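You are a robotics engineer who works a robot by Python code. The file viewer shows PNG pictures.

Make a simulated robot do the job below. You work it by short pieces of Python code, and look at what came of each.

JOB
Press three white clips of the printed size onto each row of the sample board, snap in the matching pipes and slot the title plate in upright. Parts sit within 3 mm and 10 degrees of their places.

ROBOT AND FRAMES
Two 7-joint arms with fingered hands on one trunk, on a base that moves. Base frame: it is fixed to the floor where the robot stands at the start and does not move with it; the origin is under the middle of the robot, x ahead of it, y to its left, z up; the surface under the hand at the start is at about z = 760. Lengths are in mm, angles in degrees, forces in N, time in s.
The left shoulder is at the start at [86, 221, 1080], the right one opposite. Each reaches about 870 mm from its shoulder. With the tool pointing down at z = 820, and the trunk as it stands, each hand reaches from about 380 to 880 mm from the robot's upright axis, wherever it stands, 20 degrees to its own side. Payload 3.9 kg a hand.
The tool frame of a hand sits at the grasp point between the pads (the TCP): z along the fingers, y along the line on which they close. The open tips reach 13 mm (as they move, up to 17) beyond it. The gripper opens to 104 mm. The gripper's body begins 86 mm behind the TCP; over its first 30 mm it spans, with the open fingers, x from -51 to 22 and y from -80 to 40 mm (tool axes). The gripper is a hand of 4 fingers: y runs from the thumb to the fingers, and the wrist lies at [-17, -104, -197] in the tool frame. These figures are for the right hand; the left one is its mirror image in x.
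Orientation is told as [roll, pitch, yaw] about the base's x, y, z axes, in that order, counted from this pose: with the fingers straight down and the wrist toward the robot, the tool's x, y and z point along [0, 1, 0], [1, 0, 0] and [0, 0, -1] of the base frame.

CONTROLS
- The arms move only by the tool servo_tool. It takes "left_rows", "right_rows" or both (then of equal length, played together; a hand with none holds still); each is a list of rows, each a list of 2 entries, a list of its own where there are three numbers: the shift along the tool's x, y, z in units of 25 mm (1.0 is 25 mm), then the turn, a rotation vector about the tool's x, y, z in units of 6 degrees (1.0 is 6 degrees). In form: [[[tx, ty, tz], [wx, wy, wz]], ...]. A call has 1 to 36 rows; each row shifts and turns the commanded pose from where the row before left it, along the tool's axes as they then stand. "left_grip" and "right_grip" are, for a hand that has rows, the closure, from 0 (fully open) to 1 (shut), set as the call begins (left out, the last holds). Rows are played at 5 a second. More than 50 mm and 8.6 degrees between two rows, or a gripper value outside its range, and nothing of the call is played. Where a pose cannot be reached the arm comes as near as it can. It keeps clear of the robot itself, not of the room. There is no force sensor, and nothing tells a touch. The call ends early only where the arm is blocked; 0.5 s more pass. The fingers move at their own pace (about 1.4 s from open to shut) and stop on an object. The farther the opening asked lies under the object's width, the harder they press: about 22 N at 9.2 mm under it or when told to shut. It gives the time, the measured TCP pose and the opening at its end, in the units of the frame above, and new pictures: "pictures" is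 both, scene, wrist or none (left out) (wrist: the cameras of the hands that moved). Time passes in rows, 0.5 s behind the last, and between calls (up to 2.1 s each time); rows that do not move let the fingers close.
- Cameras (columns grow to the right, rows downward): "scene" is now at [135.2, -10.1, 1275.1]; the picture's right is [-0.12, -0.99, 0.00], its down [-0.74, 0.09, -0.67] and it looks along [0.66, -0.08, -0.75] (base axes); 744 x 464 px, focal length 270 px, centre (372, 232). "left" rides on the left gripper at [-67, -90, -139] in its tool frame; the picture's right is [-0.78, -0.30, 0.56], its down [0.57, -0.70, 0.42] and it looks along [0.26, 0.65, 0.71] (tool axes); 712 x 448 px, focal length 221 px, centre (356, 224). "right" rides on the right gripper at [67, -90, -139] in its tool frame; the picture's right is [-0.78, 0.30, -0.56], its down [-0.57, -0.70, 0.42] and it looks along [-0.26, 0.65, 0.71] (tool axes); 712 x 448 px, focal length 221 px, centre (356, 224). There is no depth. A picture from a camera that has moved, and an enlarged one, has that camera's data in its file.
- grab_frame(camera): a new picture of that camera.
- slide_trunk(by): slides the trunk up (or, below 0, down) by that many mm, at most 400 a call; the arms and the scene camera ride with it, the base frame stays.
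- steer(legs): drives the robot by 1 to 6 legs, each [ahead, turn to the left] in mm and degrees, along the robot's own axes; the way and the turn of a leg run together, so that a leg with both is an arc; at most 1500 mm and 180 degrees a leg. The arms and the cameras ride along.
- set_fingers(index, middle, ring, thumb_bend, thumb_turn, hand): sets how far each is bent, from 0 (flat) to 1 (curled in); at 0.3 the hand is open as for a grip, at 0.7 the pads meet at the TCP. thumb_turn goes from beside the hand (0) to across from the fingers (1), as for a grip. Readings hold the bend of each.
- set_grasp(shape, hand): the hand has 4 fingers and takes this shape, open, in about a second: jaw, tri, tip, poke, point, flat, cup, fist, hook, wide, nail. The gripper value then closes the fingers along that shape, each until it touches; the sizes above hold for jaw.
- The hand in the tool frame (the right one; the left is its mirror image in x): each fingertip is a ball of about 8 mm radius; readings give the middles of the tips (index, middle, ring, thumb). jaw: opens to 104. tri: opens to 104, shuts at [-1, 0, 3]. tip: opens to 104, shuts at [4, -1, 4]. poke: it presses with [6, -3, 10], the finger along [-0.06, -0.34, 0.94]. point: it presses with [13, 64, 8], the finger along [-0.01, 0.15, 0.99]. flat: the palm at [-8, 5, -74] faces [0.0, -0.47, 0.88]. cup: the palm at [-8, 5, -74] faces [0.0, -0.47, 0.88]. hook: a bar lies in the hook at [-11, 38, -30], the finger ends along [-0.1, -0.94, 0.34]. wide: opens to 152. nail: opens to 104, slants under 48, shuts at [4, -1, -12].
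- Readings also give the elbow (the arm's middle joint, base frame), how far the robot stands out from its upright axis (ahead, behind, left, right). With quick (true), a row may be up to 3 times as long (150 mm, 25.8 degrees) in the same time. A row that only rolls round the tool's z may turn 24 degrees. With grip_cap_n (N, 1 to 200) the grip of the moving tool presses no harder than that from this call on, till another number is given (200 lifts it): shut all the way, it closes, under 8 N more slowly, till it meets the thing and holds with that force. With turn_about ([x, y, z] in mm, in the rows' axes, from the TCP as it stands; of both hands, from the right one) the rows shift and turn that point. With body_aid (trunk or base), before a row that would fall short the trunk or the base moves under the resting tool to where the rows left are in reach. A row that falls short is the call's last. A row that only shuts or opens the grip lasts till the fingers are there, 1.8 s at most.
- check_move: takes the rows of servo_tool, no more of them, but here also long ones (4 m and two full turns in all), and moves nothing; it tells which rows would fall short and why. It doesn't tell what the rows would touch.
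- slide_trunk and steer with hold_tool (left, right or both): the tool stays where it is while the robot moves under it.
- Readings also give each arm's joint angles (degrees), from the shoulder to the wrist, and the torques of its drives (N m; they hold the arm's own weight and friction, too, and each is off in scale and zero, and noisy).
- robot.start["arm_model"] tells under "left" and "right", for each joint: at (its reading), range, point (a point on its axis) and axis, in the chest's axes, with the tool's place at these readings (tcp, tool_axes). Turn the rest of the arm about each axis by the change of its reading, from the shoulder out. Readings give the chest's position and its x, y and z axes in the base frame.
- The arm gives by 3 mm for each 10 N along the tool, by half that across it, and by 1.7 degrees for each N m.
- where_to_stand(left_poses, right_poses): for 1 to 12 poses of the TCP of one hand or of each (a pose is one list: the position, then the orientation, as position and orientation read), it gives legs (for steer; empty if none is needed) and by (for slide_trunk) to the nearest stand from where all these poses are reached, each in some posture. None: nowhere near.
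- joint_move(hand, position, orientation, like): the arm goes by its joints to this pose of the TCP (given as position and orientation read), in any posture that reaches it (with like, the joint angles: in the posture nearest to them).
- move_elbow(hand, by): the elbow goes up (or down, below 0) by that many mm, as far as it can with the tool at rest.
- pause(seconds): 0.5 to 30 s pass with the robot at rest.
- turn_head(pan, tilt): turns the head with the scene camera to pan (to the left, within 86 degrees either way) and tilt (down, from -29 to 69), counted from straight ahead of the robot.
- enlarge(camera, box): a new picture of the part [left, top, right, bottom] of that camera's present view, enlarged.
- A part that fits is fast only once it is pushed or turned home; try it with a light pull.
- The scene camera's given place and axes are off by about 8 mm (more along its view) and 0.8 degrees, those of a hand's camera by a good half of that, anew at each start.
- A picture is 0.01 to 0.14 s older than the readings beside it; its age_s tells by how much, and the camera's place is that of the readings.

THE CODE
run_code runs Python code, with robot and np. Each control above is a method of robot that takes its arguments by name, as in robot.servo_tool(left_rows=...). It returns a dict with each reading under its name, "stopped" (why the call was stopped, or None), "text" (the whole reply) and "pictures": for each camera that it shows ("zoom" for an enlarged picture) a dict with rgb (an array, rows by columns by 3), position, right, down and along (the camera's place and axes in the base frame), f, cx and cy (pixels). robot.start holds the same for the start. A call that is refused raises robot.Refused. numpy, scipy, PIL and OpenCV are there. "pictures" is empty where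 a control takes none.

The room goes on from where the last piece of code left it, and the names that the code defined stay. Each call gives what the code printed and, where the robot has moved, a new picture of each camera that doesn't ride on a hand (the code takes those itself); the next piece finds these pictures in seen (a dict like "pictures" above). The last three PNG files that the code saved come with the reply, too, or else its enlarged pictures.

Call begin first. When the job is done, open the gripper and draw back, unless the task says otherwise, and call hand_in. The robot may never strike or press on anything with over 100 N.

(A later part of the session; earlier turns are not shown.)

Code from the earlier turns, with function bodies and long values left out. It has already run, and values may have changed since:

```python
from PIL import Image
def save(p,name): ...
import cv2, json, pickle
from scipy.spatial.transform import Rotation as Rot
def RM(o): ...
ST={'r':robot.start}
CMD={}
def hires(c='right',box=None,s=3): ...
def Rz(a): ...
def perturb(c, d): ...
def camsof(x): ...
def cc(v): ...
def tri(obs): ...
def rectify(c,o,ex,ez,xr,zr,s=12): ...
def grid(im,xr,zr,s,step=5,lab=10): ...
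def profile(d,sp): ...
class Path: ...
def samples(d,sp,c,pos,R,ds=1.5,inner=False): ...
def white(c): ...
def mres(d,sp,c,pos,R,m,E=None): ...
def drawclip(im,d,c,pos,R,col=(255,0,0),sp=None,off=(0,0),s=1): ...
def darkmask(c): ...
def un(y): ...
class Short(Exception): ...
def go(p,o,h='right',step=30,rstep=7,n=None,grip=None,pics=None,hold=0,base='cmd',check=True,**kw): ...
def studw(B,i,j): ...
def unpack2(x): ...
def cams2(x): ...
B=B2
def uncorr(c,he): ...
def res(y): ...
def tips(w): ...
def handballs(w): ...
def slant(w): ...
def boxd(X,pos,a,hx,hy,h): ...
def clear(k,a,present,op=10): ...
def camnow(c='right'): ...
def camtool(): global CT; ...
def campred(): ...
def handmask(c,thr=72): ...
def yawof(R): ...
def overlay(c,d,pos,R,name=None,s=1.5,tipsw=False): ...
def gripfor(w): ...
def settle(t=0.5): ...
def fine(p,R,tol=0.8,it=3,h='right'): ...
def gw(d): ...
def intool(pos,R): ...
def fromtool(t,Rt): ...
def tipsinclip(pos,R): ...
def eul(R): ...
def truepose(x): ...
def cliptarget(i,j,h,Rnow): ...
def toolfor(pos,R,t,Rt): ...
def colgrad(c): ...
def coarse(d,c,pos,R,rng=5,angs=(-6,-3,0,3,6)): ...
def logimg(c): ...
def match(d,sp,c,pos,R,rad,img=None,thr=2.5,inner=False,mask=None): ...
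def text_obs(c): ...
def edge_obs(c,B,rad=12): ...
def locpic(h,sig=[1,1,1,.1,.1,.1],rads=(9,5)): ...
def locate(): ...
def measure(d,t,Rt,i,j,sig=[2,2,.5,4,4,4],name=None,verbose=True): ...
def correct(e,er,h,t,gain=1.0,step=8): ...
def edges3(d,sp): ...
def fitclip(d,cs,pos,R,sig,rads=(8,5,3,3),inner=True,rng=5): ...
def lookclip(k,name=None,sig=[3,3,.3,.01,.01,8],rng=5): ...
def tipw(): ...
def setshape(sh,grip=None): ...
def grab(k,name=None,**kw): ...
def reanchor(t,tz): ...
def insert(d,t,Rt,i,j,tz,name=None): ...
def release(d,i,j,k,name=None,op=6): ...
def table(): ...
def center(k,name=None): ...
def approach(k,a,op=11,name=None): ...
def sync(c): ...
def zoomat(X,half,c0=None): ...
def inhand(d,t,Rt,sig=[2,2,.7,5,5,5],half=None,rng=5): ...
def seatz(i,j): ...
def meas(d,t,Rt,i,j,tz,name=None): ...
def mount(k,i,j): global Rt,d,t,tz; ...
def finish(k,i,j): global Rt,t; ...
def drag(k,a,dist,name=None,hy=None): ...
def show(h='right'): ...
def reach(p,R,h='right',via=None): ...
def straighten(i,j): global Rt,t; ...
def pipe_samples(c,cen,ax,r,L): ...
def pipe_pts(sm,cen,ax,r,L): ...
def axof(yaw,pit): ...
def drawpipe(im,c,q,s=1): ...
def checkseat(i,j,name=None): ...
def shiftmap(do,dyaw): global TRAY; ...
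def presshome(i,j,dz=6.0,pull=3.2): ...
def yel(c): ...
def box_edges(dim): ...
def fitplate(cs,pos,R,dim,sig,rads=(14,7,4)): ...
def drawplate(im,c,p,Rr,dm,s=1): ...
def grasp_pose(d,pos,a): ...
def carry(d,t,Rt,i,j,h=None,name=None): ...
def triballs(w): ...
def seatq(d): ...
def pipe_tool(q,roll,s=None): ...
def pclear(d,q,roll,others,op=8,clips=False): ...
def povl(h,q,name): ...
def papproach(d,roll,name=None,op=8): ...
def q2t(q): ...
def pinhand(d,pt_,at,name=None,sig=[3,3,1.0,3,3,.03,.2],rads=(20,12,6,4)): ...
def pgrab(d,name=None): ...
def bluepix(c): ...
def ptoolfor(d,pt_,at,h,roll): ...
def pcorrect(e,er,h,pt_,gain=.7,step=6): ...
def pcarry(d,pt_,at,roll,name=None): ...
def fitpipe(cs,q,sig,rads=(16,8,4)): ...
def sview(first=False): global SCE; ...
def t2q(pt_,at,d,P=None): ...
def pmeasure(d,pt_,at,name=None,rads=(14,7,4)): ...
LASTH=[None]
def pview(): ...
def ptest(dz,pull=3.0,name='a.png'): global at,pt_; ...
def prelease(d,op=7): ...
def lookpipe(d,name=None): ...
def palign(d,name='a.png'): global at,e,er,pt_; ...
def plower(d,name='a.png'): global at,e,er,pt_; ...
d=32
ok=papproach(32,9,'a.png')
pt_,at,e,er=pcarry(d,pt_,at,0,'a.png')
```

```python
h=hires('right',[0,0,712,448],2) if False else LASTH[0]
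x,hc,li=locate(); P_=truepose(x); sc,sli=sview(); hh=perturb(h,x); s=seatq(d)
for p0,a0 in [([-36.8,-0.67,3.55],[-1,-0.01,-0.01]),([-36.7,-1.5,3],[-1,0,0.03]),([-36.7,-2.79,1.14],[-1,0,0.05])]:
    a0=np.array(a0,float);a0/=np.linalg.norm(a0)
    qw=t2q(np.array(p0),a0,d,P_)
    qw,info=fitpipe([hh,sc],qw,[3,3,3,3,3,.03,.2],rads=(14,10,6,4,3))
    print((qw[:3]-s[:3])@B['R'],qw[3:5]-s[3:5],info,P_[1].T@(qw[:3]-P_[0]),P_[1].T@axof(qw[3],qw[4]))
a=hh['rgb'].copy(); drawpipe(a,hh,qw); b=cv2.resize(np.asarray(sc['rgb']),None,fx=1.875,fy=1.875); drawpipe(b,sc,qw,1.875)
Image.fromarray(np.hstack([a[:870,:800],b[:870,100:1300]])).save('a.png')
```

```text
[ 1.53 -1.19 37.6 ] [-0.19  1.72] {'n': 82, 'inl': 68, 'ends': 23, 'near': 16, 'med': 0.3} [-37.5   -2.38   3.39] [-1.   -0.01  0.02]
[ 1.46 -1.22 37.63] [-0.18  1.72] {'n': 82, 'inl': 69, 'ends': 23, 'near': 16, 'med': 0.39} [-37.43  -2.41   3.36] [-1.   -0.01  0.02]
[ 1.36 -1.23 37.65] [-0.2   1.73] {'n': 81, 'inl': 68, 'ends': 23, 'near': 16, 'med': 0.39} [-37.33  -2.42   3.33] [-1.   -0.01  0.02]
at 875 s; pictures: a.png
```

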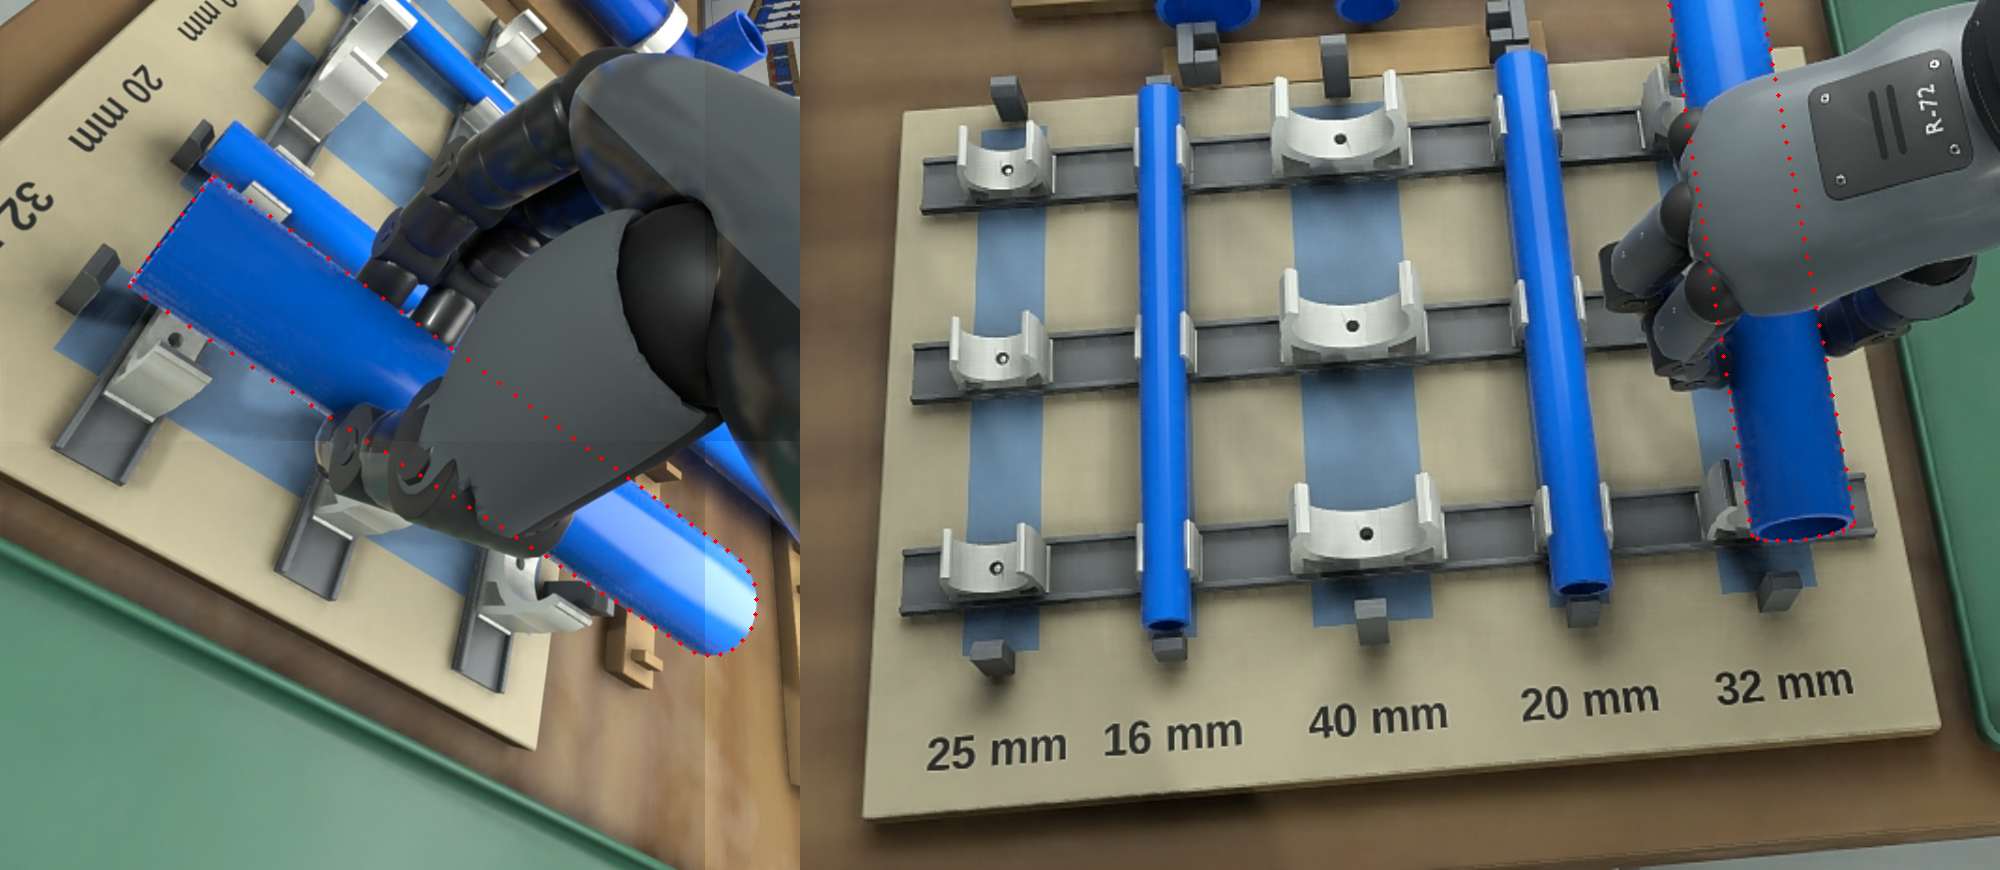

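```python
pt_,at=P_[1].T@(qw[:3]-P_[0]),P_[1].T@axof(qw[3],qw[4])
def pmeasure(d,pt_,at,name=None,rads=(14,7,4)):
    pt1,at1,q,info0=pinhand(d,pt_,at,None,rads=rads); h=LASTH[0]; x,hc,li=locate(); P_=truepose(x); s=seatq(d)
    sc,sli=sview(); hh=perturb(h,x); res=[]
    for (p0,a0,rr) in [(pt1,at1,(6,4,3)),(pt_,at,(12,8,5,3))]:
        res.append(fitpipe([hh,sc],t2q(p0,a0,d,P_),[2,2,2,2,2,.03,.2],rads=rr))
    qw,info=max(res,key=lambda z:z[1]['inl'])
    pt_,at=P_[1].T@(qw[:3]-P_[0]),P_[1].T@axof(qw[3],qw[4])
    e=(qw[:3]-s[:3])@B['R']; er=np.array([qw[3]-s[3],qw[4]]); print('pipe-seat',e,'yaw,pitch',er,'t',pt_,list(info.values()),[r[1]['inl'] for r in res],li[:3],sli[:3],'cmd-true',CMD['right'][0]-P_[0],ST['r']['right_joint torques'][:3])
    if name:
        a=hh['rgb'].copy(); drawpipe(a,hh,qw); b=cv2.resize(np.asarray(sc['rgb']),None,fx=1.875,fy=1.875); drawpipe(b,sc,qw,1.875)
        Image.fromarray(np.hstack([a[:870,:800],b[:870,100:1300]])).save(name)
    return pt_,at,e,er
pt_,at,e,er=pmeasure(d,pt_,at)
print(palign(d)); show()
```

```text
pipe-seat [ 1.49 -1.22 37.61] yaw,pitch [-0.18  1.7 ] t [-37.46  -2.41   3.36] [83, 67, 22, 15, 0.35] [56, 67] (54, 0, 4) (90, 0, 10) cmd-true [-1.43  2.65 -0.22] [10.78, 2.62, 5.2]
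pipe-seat [-0.79 -0.79 33.88] yaw,pitch [-0.15  0.28] t [-36.97  -2.47   3.33] [88, 74, 26, 18, 0.37] [56, 74] (49, 0, 4) (90, 0, 10) cmd-true [-0.97  3.2  -0.28] [11.29, 2.65, 5.18]
True
t 875.4 right [484.6 -63.9 839.7] [-1.6  0.2 97.5] w 23.5 q [82.5, 81.6, -128.7, 123.5, -43.7, 15.0, 89.1] elb [425.0, -406.0, 1268.2]
at 875 s; pictures: scene, a.png
```

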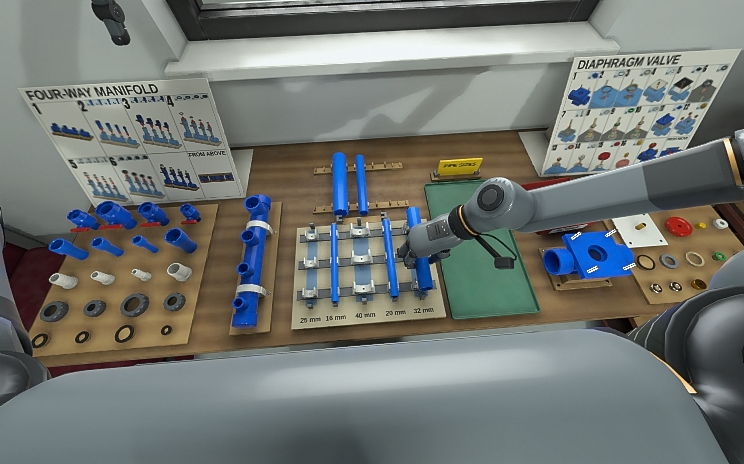

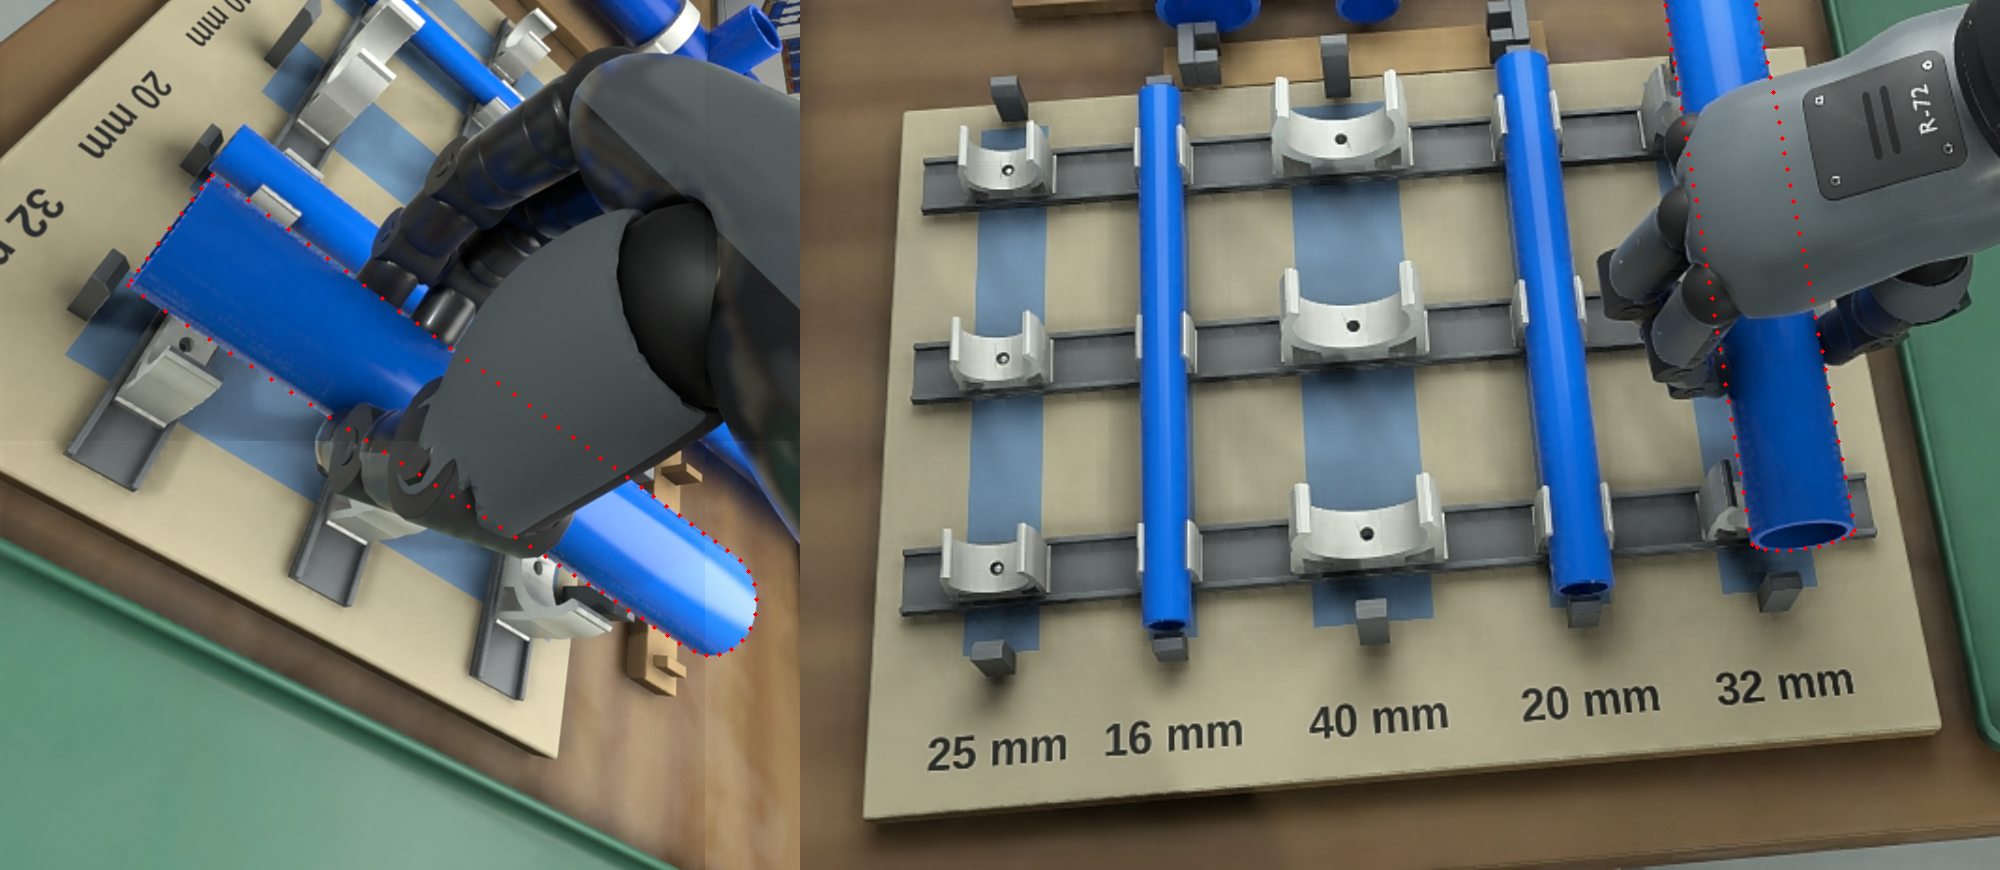

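```python
ok=plower(d); print(ok); show()
```

```text
pipe-seat [-0.15 -1.01 22.6 ] yaw,pitch [-0.27  0.38] t [-36.94  -2.33   3.33] [90, 79, 26, 19, 0.27] [64, 79] (50, 0, 4) (89, 0, 10) cmd-true [-1.29  3.89  0.25] [11.88, 3.91, 5.04]
pipe-seat [ 0.29  0.18 15.18] yaw,pitch [0.25 0.2 ] t [-37.    -2.46   3.27] [92, 80, 26, 17, 0.31] [60, 80] (46, 0, 4) (85, 0, 10) cmd-true [-1.51  3.31 -0.43] [12.0, 4.14, 4.96]
pipe-seat [-0.11  0.43  6.86] yaw,pitch [-0.16  0.15] t [-37.11  -2.39   3.35] [96, 81, 31, 19, 0.4] [79, 81] (49, 0, 4) (85, 0, 10) cmd-true [-1.11  2.88 -0.35] [11.88, 4.38, 4.91]
pipe-seat [ 0.68 -0.23  0.02] yaw,pitch [-0.09  0.12] t [-37.49  -2.33   3.65] [92, 82, 38, 21, 0.37] [82, 76] (47, 0, 3) (84, 0, 10) cmd-true [-1.5   3.25 -0.14] [12.02, 4.08, 4.88]
True
t 880.8 right [484.8 -62.2 806.4] [-1.4  0.1 97.6] w 23.5 q [75.0, 77.8, -125.1, 119.4, -41.4, 12.8, 84.7] elb [434.6, -400.2, 1243.3]
at 881 s; pictures: scene, a.png
```

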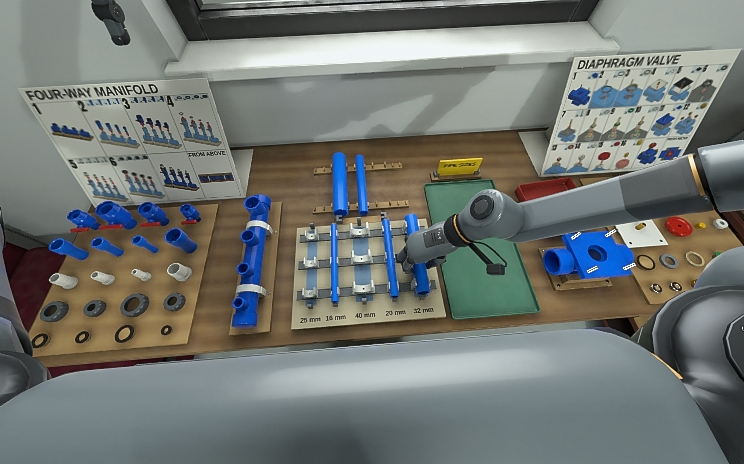

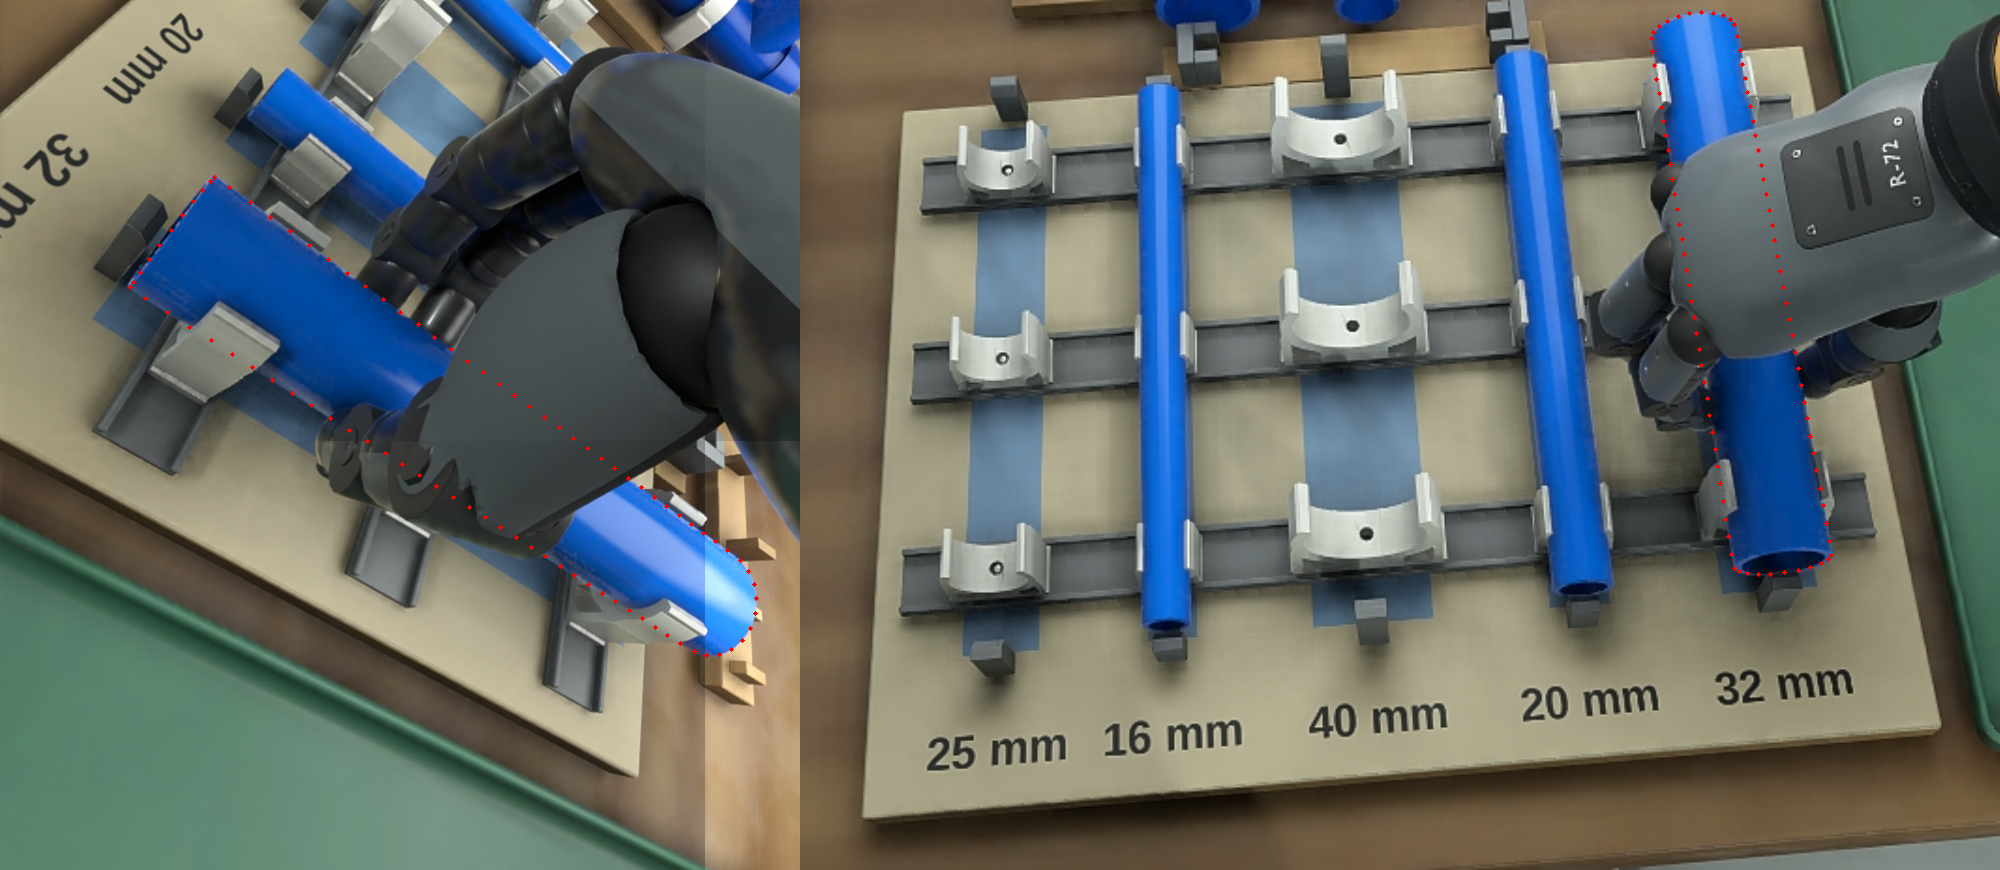

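```python
ok=ptest(10); print(ok); show()
```

```text
pipe-seat [ 0.69 -0.25  0.06] yaw,pitch [-0.09  0.12] t [-37.5   -2.34   3.64] [93, 82, 38, 21, 0.37] [82, 79] (47, 0, 3) (83, 0, 10) cmd-true [-1.5   3.26 -0.16] [12.02, 4.08, 4.88]
pipe-seat [0.   0.07 0.02] yaw,pitch [0.01 0.25] t [-37.26  -3.42   1.23] [95, 85, 35, 18, 0.28] [62, 85] (46, 0, 3) (82, 0, 10) cmd-true [-0.94  1.96 -7.58] [7.93, 2.6, 2.64]
   fingers [[8.4, 18.1, 2.9], [-10.6, 18.2, 2.7], [-30.2, -3.4, -64.0], [-0.1, -24.2, 2.7]] [7.93, 2.6, 2.64, 0.56, -0.05, -0.86, -0.22]
pipe-seat [1.61 0.12 3.23] yaw,pitch [-0.1  -1.13] t [-37.5   -2.29   3.93] [94, 77, 32, 17, 0.49] [77, 76] (48, 0, 3) (84, 0, 10) cmd-true [-2.37  2.85 -0.68] [12.15, 3.48, 4.72]
False
t 885.3 right [485.4 -62.3 807.4] [-1.5  0.  97.5] w 22.9 q [75.2, 77.8, -125.1, 119.3, -41.3, 12.9, 84.7] elb [433.4, -400.0, 1243.6]
at 885 s; pictures: scene, a.png
```

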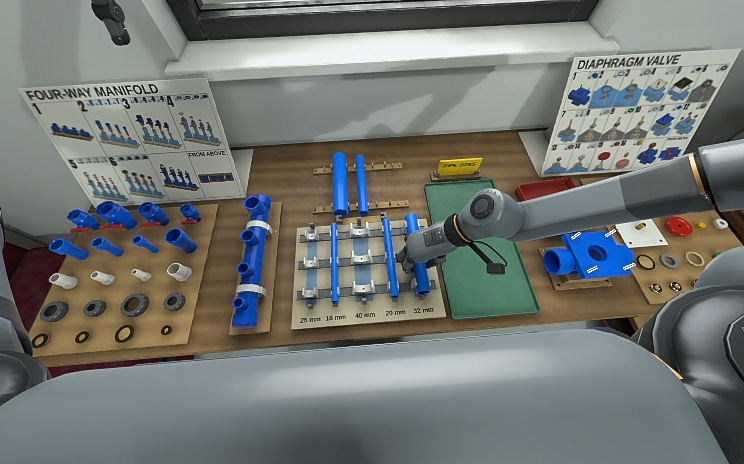

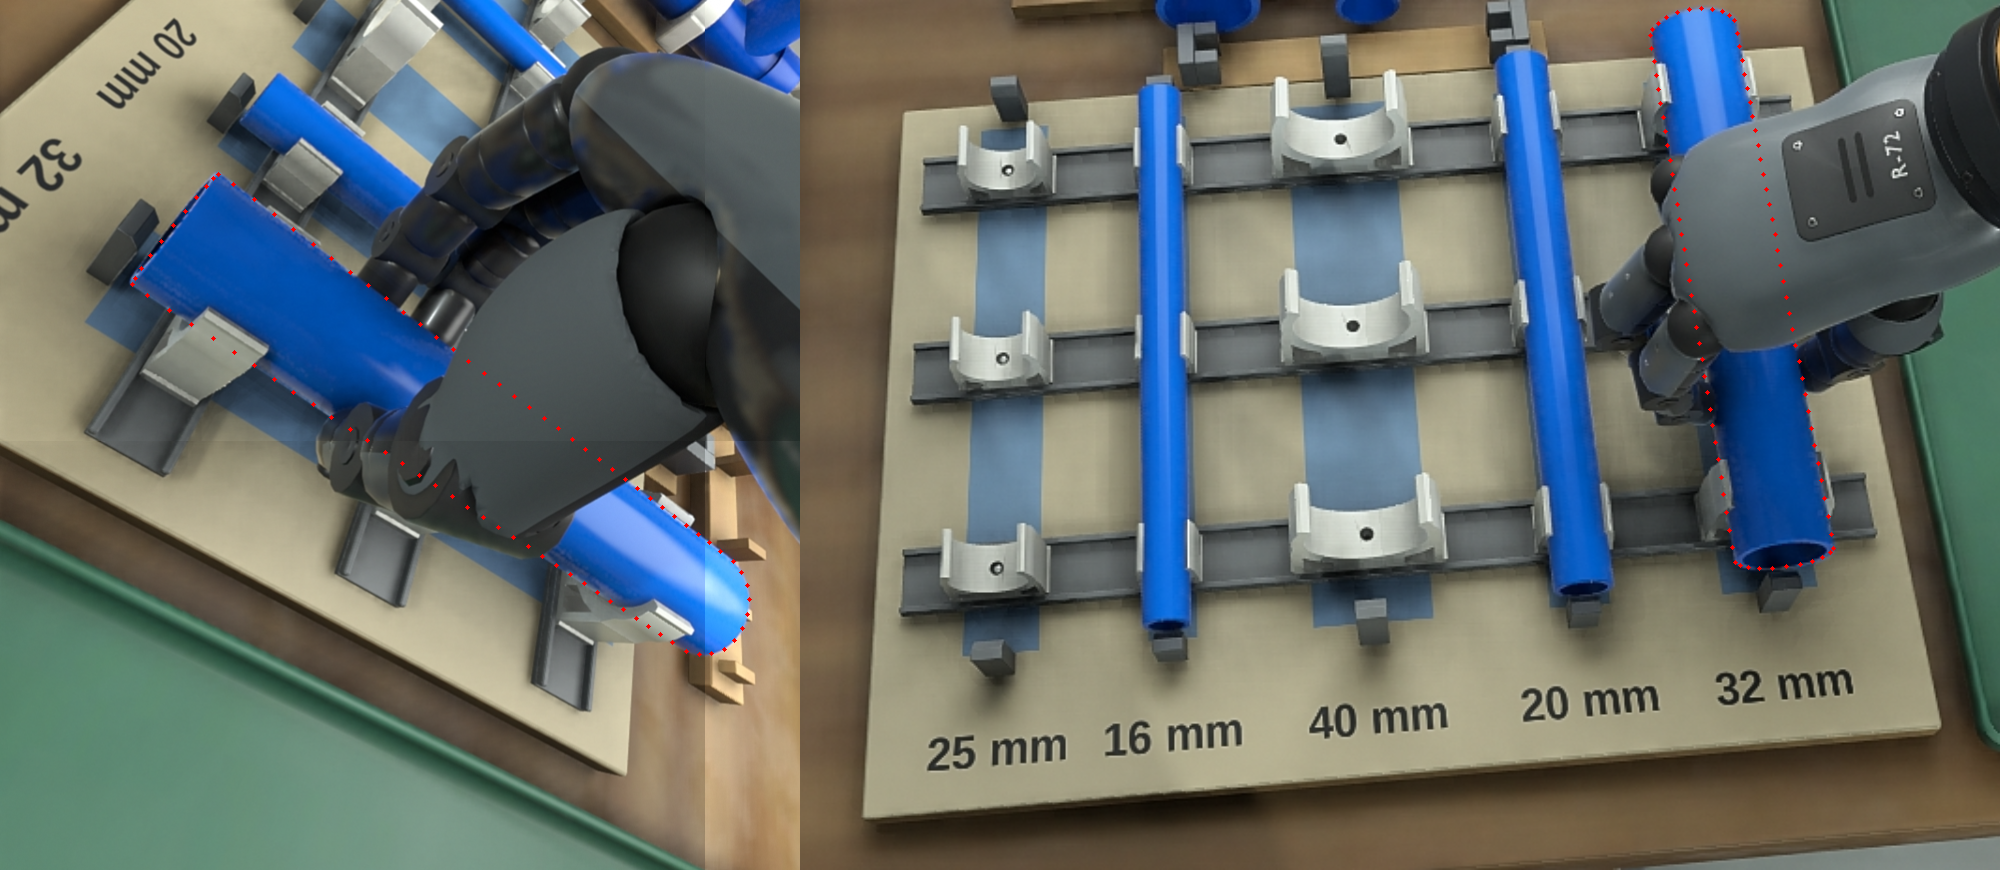

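```python
p,Ra=CMD['right']; go(p-B['R'][:,0]*0.6,Ra,n=1,hold=1)
ok=ptest(13); print(ok); show()
```

```text
pipe-seat [0.94 0.03 0.66] yaw,pitch [-0.1  -0.57] t [-37.66  -2.2    3.85] [95, 87, 38, 21, 0.43] [84, 87] (48, 0, 3) (84, 0, 10) cmd-true [-2.16  3.02 -0.97] [11.2, 4.39, 4.81]
pipe-seat [ 1.01  0.09 -0.48] yaw,pitch [0.13 0.04] t [-37.54  -3.45  -0.28] [92, 87, 36, 20, 0.37] [87, 82] (45, 0, 3) (83, 0, 10) cmd-true [-2.3   1.77 -9.21] [6.31, 2.67, 0.2]
   fingers [[8.1, 17.7, 2.3], [-11.6, 17.1, 2.1], [-30.2, -3.4, -64.0], [-0.4, -24.0, 2.8]] [6.31, 2.67, 0.2, 0.12, -0.34, -0.48, -0.17]
pipe-seat [ 1.15 -0.06  3.2 ] yaw,pitch [-0.21 -2.1 ] t [-37.03  -3.05   2.81] [97, 79, 33, 16, 0.42] [79, 78] (48, 0, 3) (84, 0, 10) cmd-true [-2.92  2.18 -0.16] [11.13, 3.29, 5.04]
False
t 890.7 right [486.1 -61.6 805. ] [-1.5  0.  97.7] w 23.6 q [75.1, 77.5, -125.1, 119.2, -41.2, 12.8, 84.6] elb [432.8, -400.0, 1242.8]
at 891 s; pictures: scene, a.png
```

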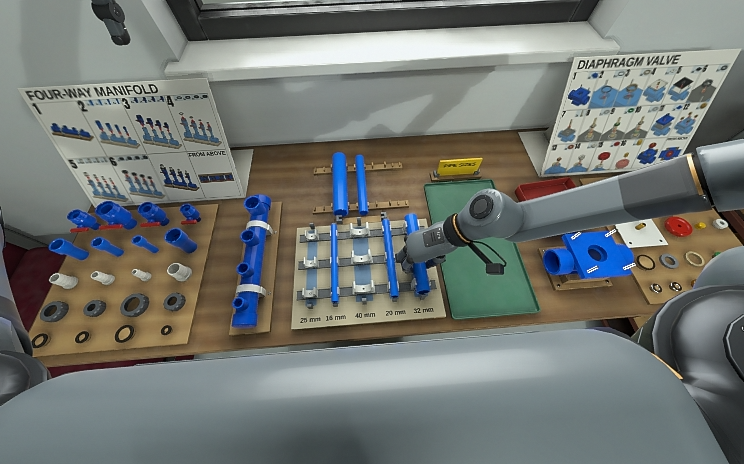

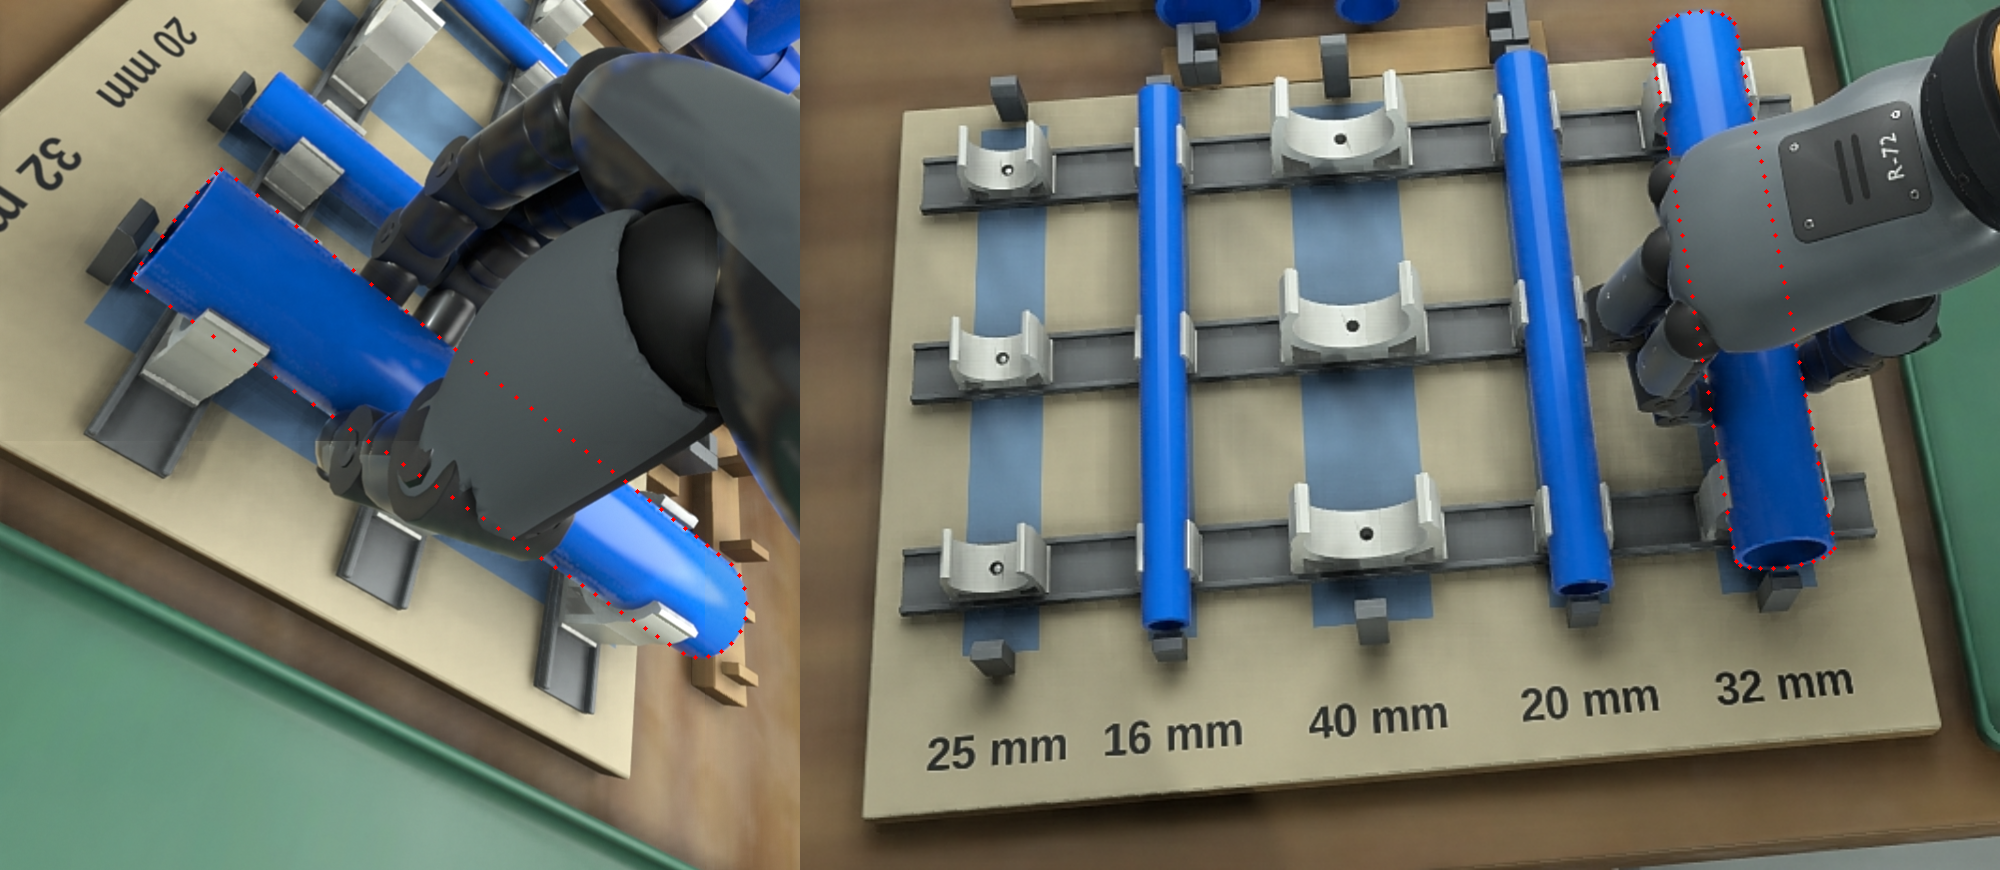

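```python
r=ST['r']; print([k for k in r.keys()]); am=robot.start['arm_model']['right']; print(am)
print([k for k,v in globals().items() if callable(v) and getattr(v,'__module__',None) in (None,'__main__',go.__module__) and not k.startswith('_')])
```

```text
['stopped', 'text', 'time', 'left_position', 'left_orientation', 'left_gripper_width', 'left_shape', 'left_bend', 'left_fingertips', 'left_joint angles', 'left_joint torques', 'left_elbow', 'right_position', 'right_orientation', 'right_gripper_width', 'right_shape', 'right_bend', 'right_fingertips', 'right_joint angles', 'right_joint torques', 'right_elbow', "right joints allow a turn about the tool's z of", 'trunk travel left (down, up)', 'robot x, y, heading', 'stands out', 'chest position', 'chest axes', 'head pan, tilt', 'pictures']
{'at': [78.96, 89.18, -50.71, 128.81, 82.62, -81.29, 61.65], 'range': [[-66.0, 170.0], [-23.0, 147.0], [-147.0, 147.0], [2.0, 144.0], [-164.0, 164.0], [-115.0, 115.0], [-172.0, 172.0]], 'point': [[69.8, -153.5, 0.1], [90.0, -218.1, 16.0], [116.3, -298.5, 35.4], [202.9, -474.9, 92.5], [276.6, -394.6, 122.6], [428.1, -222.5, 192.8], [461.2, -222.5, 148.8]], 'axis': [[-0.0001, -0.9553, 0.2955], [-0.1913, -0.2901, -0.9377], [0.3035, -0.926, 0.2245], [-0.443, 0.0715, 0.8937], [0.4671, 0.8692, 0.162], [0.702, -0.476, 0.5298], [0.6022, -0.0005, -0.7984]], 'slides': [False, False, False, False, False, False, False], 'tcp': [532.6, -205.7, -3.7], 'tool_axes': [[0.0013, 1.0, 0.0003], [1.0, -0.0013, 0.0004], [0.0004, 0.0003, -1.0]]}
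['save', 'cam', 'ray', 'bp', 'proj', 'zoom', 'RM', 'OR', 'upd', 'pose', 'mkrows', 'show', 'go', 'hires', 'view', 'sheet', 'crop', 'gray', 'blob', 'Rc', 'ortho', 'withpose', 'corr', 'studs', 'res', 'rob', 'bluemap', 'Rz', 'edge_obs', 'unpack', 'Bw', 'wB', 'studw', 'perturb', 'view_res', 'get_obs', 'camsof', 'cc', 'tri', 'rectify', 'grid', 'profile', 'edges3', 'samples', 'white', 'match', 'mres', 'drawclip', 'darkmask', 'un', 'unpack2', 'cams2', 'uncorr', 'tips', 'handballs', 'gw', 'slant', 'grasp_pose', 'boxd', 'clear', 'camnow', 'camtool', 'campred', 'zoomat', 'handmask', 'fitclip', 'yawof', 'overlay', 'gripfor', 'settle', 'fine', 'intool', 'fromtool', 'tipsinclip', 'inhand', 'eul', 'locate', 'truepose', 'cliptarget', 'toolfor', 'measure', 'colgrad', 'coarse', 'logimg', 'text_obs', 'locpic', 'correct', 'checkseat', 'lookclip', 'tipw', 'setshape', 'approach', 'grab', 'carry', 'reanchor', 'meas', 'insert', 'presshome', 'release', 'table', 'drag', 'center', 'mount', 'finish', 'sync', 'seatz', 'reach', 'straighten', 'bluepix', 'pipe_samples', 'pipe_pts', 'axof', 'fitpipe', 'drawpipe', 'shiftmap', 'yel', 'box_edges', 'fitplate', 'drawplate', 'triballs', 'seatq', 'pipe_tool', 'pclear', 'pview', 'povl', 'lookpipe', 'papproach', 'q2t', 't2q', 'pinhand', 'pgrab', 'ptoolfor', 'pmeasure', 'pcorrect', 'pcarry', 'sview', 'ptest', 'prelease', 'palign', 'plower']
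at 891 s; pictures: none, as the robot has not moved
```

```python
def jac(q,r=None):
    r=r or ST['r']; am=robot.start['arm_model']['right']; C=np.array(r['chest axes'],float).T; c0=np.array(r['chest position'],float)
    Rm=np.eye(3); t=np.zeros(3); P=[];A=[]
    for i in range(7):
        p=Rm@np.array(am['point'][i])+t; a=Rm@np.array(am['axis'][i]); P.append(p);A.append(a)
        dR=Rot.from_rotvec(a/np.linalg.norm(a)*np.radians(q[i]-am['at'][i])).as_matrix(); Rm=dR@Rm; t=dR@(t-p)+p
    tcp=Rm@np.array(am['tcp'])+t
    J=np.array([C@np.cross(a,tcp-p)/1000 for a,p in zip(A,P)])
    return J,C@tcp+c0
def force(t1,t0,q):
    J,_=jac(q); dt=np.array(t1)-np.array(t0); w=np.array([1,1,1,1,2,2,2.])[:len(dt)]; n=len(dt)
    F=np.linalg.lstsq(J[:n]*w[:,None],dt*w,rcond=None)[0]; fz=(J[:n,2]*w)@(dt*w)/((J[:n,2]*w)@(J[:n,2]*w))
    return F,fz
J,t=jac(r['right_joint angles']); print(J.round(3),t,r['right_position'],r['right_joint torques'])
q=r['right_joint angles']
print('32 a',force([7.93,2.6,2.64],[12.02,4.08,4.88],q)); print('32 b',force([6.31,2.67,.2],[11.5,4.2,4.85],q)); print('20',force([7.96,2.18,1.1],[11.05,4.62,4.72],[72.2,70.7,-121.9,131.4,41.9,-5.3,5.2]))
```

```text
[[ 0.37  0.13  0.26]
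 [ 0.24 -0.31  0.05]
 [ 0.32  0.28  0.25]
 [-0.42  0.3   0.18]
 [ 0.02  0.05  0.04]
 [-0.22 -0.02  0.02]
 [-0.04  0.01  0.01]] [485.46 -61.35 805.56] [486.1, -61.6, 805.0] [11.99, 3.96, 4.94, 3.2, 0.32, -0.05, -0.02]
32 a (array([  53.01,   28.17, -107.06]), np.float64(-12.763477645897646))
32 b (array([  9.5 ,   6.24, -37.22]), np.float64(-19.537244650511695))
20 (array([-41.18, -25.43,  59.23]), np.float64(-13.015958991668807))
at 891 s; pictures: none, as the robot has not moved
```

```python
def tpose():
    x,hc,li=locate(); return truepose(x),li
def tservo(pt,Rt,tol=(1.5,0.8,1.0),nmax=4,gain=.7):
    for n in range(nmax):
        P_,li=tpose(); e=pt-P_[0]; eb=e@B['R']; print('  terr',eb,li[:3])
        if (abs(eb)<tol).all() or n==nmax-1: return P_
        go(CMD['right'][0]+e*gain,CMD['right'][1],n=1,hold=3)
def presspose(d,xb,up=0):
    s=seatq(d); R=RM([0,0,s[3]+90]); c=s[:3]+axof(s[3],0)*xb+[0,0,np.sqrt((d/2+7.2)**2-8.5**2)+up]
    return c-R@np.array([-1,-.5,3.3]),R
p,Ra=CMD['right']
go(p,Ra,grip=gripfor(d-2+7),hold=3); go(p+[0,0,d/2+25],Ra,step=8)
r=go(*CMD['right'],grip=1.0,hold=4); print(r['right_fingertips'],r['right_gripper_width'])
pt,Rt=presspose(d,0,8); go(pt+[0,0,8],Rt,step=15); go(pt,Rt,step=8,hold=3); P_=tservo(pt,Rt); show()
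h=hires('right',[0,0,712,448],2); save(h['rgb'],'a.png')
```

```text
[[6.7, 5.0, 4.0], [-10.8, 1.3, 2.2], [-29.8, -6.0, -63.1], [-0.7, -2.8, 1.9]] 0.1
  terr [-2.5   2.01 -0.4 ] (66, 0, 3)
  terr [-0.26  0.96 -0.65] (67, 0, 3)
  terr [-0.24  1.1  -0.62] (67, 0, 3)
  terr [1.71 0.01 0.44] (66, 0, 3)
t 902.0 right [521.2 -60.  835.6] [-0.3  0.  97.5] w 0.1 q [80.6, 78.1, -124.1, 116.6, -37.9, 20.0, 86.6] elb [436.6, -393.2, 1257.6]
Traceback (most recent call last):
  File "code110", line 15, in <module>
    h=hires('right',[0,0,712,448],2); save(h['rgb'],'a.png')
                                      ~~~~^^^^^^^^^^^^^^^^^^
  File "code1", line 6, in save
    Image.fromarray(np.asarray(p['rgb']).astype(np.uint8)).save(name)
                               ~^^^^^^^
IndexError: only integers, slices (`:`), ellipsis (`...`), numpy.newaxis (`None`) and integer or boolean arrays are valid indices
at 902 s; pictures: scene, 2784_zoom.png, 2785_zoom.png, 2786_zoom.png
```

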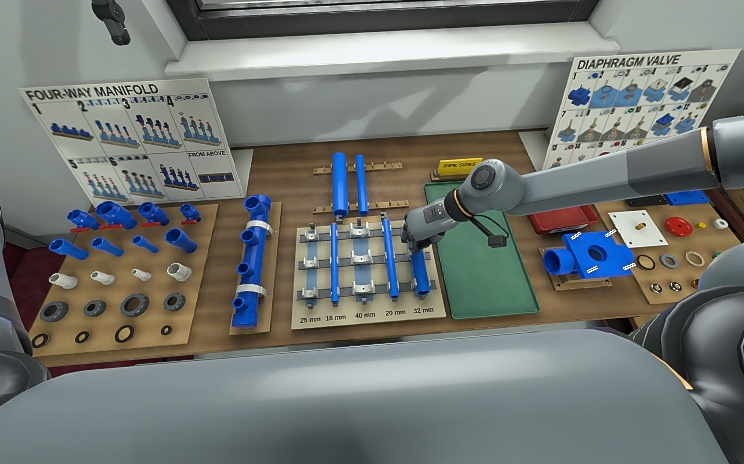

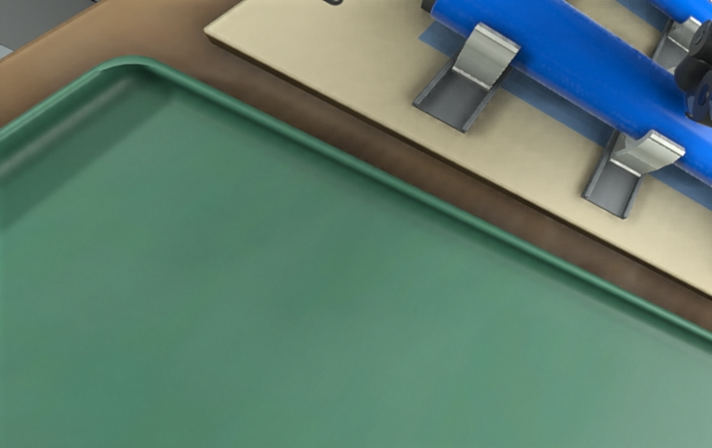

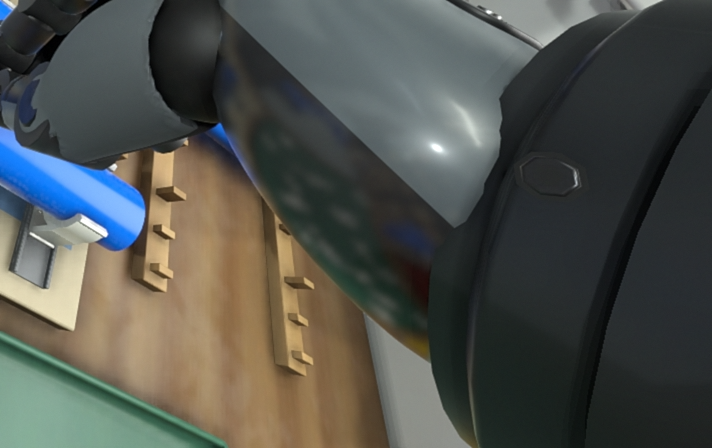

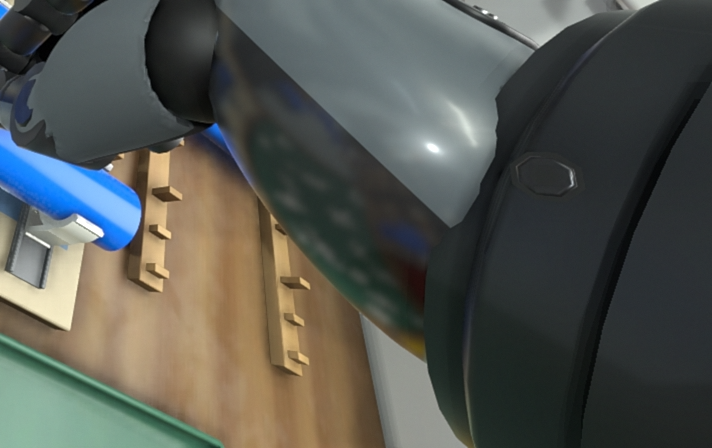

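```python
def presspose(d,xb,up=0):
    s=seatq(d); R=RM([0,0,s[3]+90]); c=s[:3]+axof(s[3],0)*xb+[0,0,d/2+7.0+up]
    return c-R@np.array([-1.5,1.1,3.6]),R
def ppress(d,xb,dzs=(4,9,14),name=None,servo=True):
    pt,Rt=presspose(d,xb,4)
    if servo: P_=tservo(pt,Rt,tol=(2.5,0.9,1.5),nmax=3)
    else: P_,li=tpose()
    p,Ra=CMD['right']; off=p-P_[0]; t0=ST['r']['right_joint torques']; zc=pt[2]-4
    for dz in dzs:
        r=go([p[0],p[1],zc+off[2]-dz],Ra,step=2.5,hold=3); P2,li=tpose()
        defl=P2[0][2]+off[2]-CMD['right'][0][2]
        print(' dz',dz,'tcp-contact',((P2[0]-pt+[0,0,4])@B['R']).round(1),'defl',round(defl,1),'F~',round(defl/.3),'Ftq',round(force(r['right_joint torques'][:4],t0[:4],r['right_joint angles'])[1],1),r['right_fingertips'])
    if name: save(hires('right',[100,0,456,300],2),name)
    go(p+[0,0,4],Ra,step=6,hold=1)
pt,Rt=presspose(d,0,4); P_,li=tpose(); go(CMD['right'][0]+(pt-P_[0])*[.6,.8,1],Rt,n=2,hold=3)
ppress(32,0,name='a.png'); show()
```

```text
terr [-0.61 -0.34  1.02] (65, 0, 3)
 dz 4 tcp-contact [ 1.6  0.2 -2. ] defl 2.0 F~ 7 Ftq -4.4 [[7.0, 2.5, 3.5], [-11.4, 2.7, 2.7], [-29.9, -7.2, -57.5], [-0.7, -6.4, 4.2]]
 dz 9 tcp-contact [ 0.   3.4 -3.3] defl 5.7 F~ 19 Ftq -13.6 [[7.4, 2.4, 3.6], [-11.4, 0.5, 2.0], [-29.5, -6.8, -57.9], [-1.5, -5.5, 3.0]]
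 dz 14 tcp-contact [ 2.3  3.8 -1.6] defl 12.4 F~ 41 Ftq -23.4 [[7.4, 2.4, 3.6], [-11.4, 0.5, 2.0], [-29.9, -7.2, -57.4], [-0.7, -7.3, 4.3]]
t 909.8 right [521.1 -61.4 838. ] [-0.1  0.  97.6] w 0.1 q [80.9, 78.4, -124.1, 116.7, -38.0, 20.4, 86.8] elb [437.4, -395.7, 1260.6]
at 910 s; pictures: scene, a.png
```

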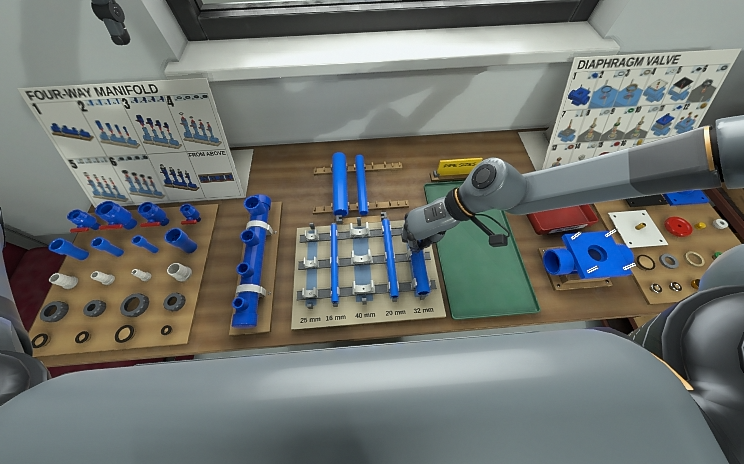

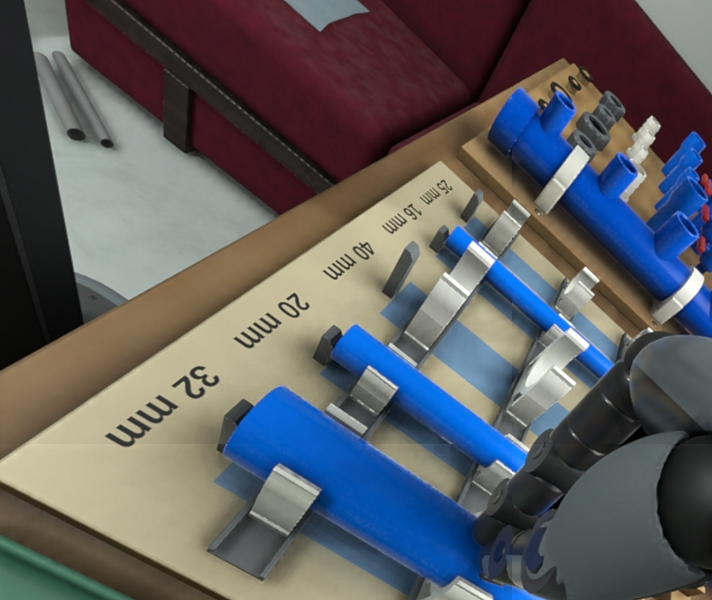

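```python
def ppull(d,pull=3.5,roll=0,s=None,name='a.png'):
    global pt_,at
    q=seatq(d); pg,Rg=pipe_tool(q,roll,s); up=d/2+20
    p,Ra=CMD['right']; go([p[0],p[1],max(p[2],pg[2]+up+5)],Ra,grip=gripfor(d-2+8),step=10,hold=1)
    go(pg+[0,0,up+5],Rg,step=20); go(pg+[0,0,up],Rg,hold=3); tservo(pg+[0,0,up],Rg,tol=(2.5,1,1.5),nmax=3)
    go(CMD['right'][0]-[0,0,up],Rg,step=7,hold=3); P_=tservo(pg,Rg,tol=(2.5,0.8,1.2),nmax=3)
    r=go(*CMD['right'],grip=1.0,hold=4); P_,li=tpose(); pt_,at=P_[1].T@(q[:3]-P_[0]),P_[1].T@axof(q[3],q[4])
    pt_,at,e0,er0=pmeasure(d,pt_,at); p,Ra=CMD['right']; t0=ST['r']['right_joint torques']
    r=go(p+[0,0,pull],Ra,step=2,hold=3); pt_,at,e2,er2=pmeasure(d,pt_,at,name); print('Ftq',force(r['right_joint torques'][:4],t0[:4],r['right_joint angles'])[1])
    go(p,Ra,step=2,hold=2)
    go(p,Ra,grip=gripfor(d-2+7),hold=3); go(p+[0,0,d/2+25],Ra,step=8)
    return e2[2]-e0[2]<0.8 and e2[2]<1
print(ppull(32)); show()
```

```text
terr [-2.11  2.66 -1.55] (58, 0, 4)
  terr [ 0.47  1.85 -1.08] (59, 0, 4)
  terr [-0.35 -1.55  0.49] (61, 0, 4)
  terr [-2.08 -0.98  0.43] (41, 0, 3)
  terr [-1.13 -0.41  0.89] (39, 0, 3)
pipe-seat [-0.12  0.08 -0.22] yaw,pitch [0.11 0.02] t [-38.49  -0.97   1.34] [95, 85, 38, 18, 0.29] [85, 84] (43, 0, 3) (84, 0, 10) cmd-true [-2.29  2.27 -0.2 ] [12.29, 3.98, 4.95]
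pipe-seat [-0.12  0.07 -0.07] yaw,pitch [0.1  0.04] t [-38.47  -0.59   2.16] [96, 86, 38, 18, 0.27] [85, 86] (43, 0, 3) (83, 0, 10) cmd-true [-2.36  2.68  2.34] [13.12, 5.26, 6.37]
Ftq 4.596088788195494
True
t 926.5 right [483.9 -64.9 845. ] [-0.3 -0.1 97.6] w 35.9 q [83.1, 82.2, -128.3, 123.3, -43.3, 17.2, 89.8] elb [422.6, -405.0, 1272.1]
at 927 s; pictures: scene, a.png
```

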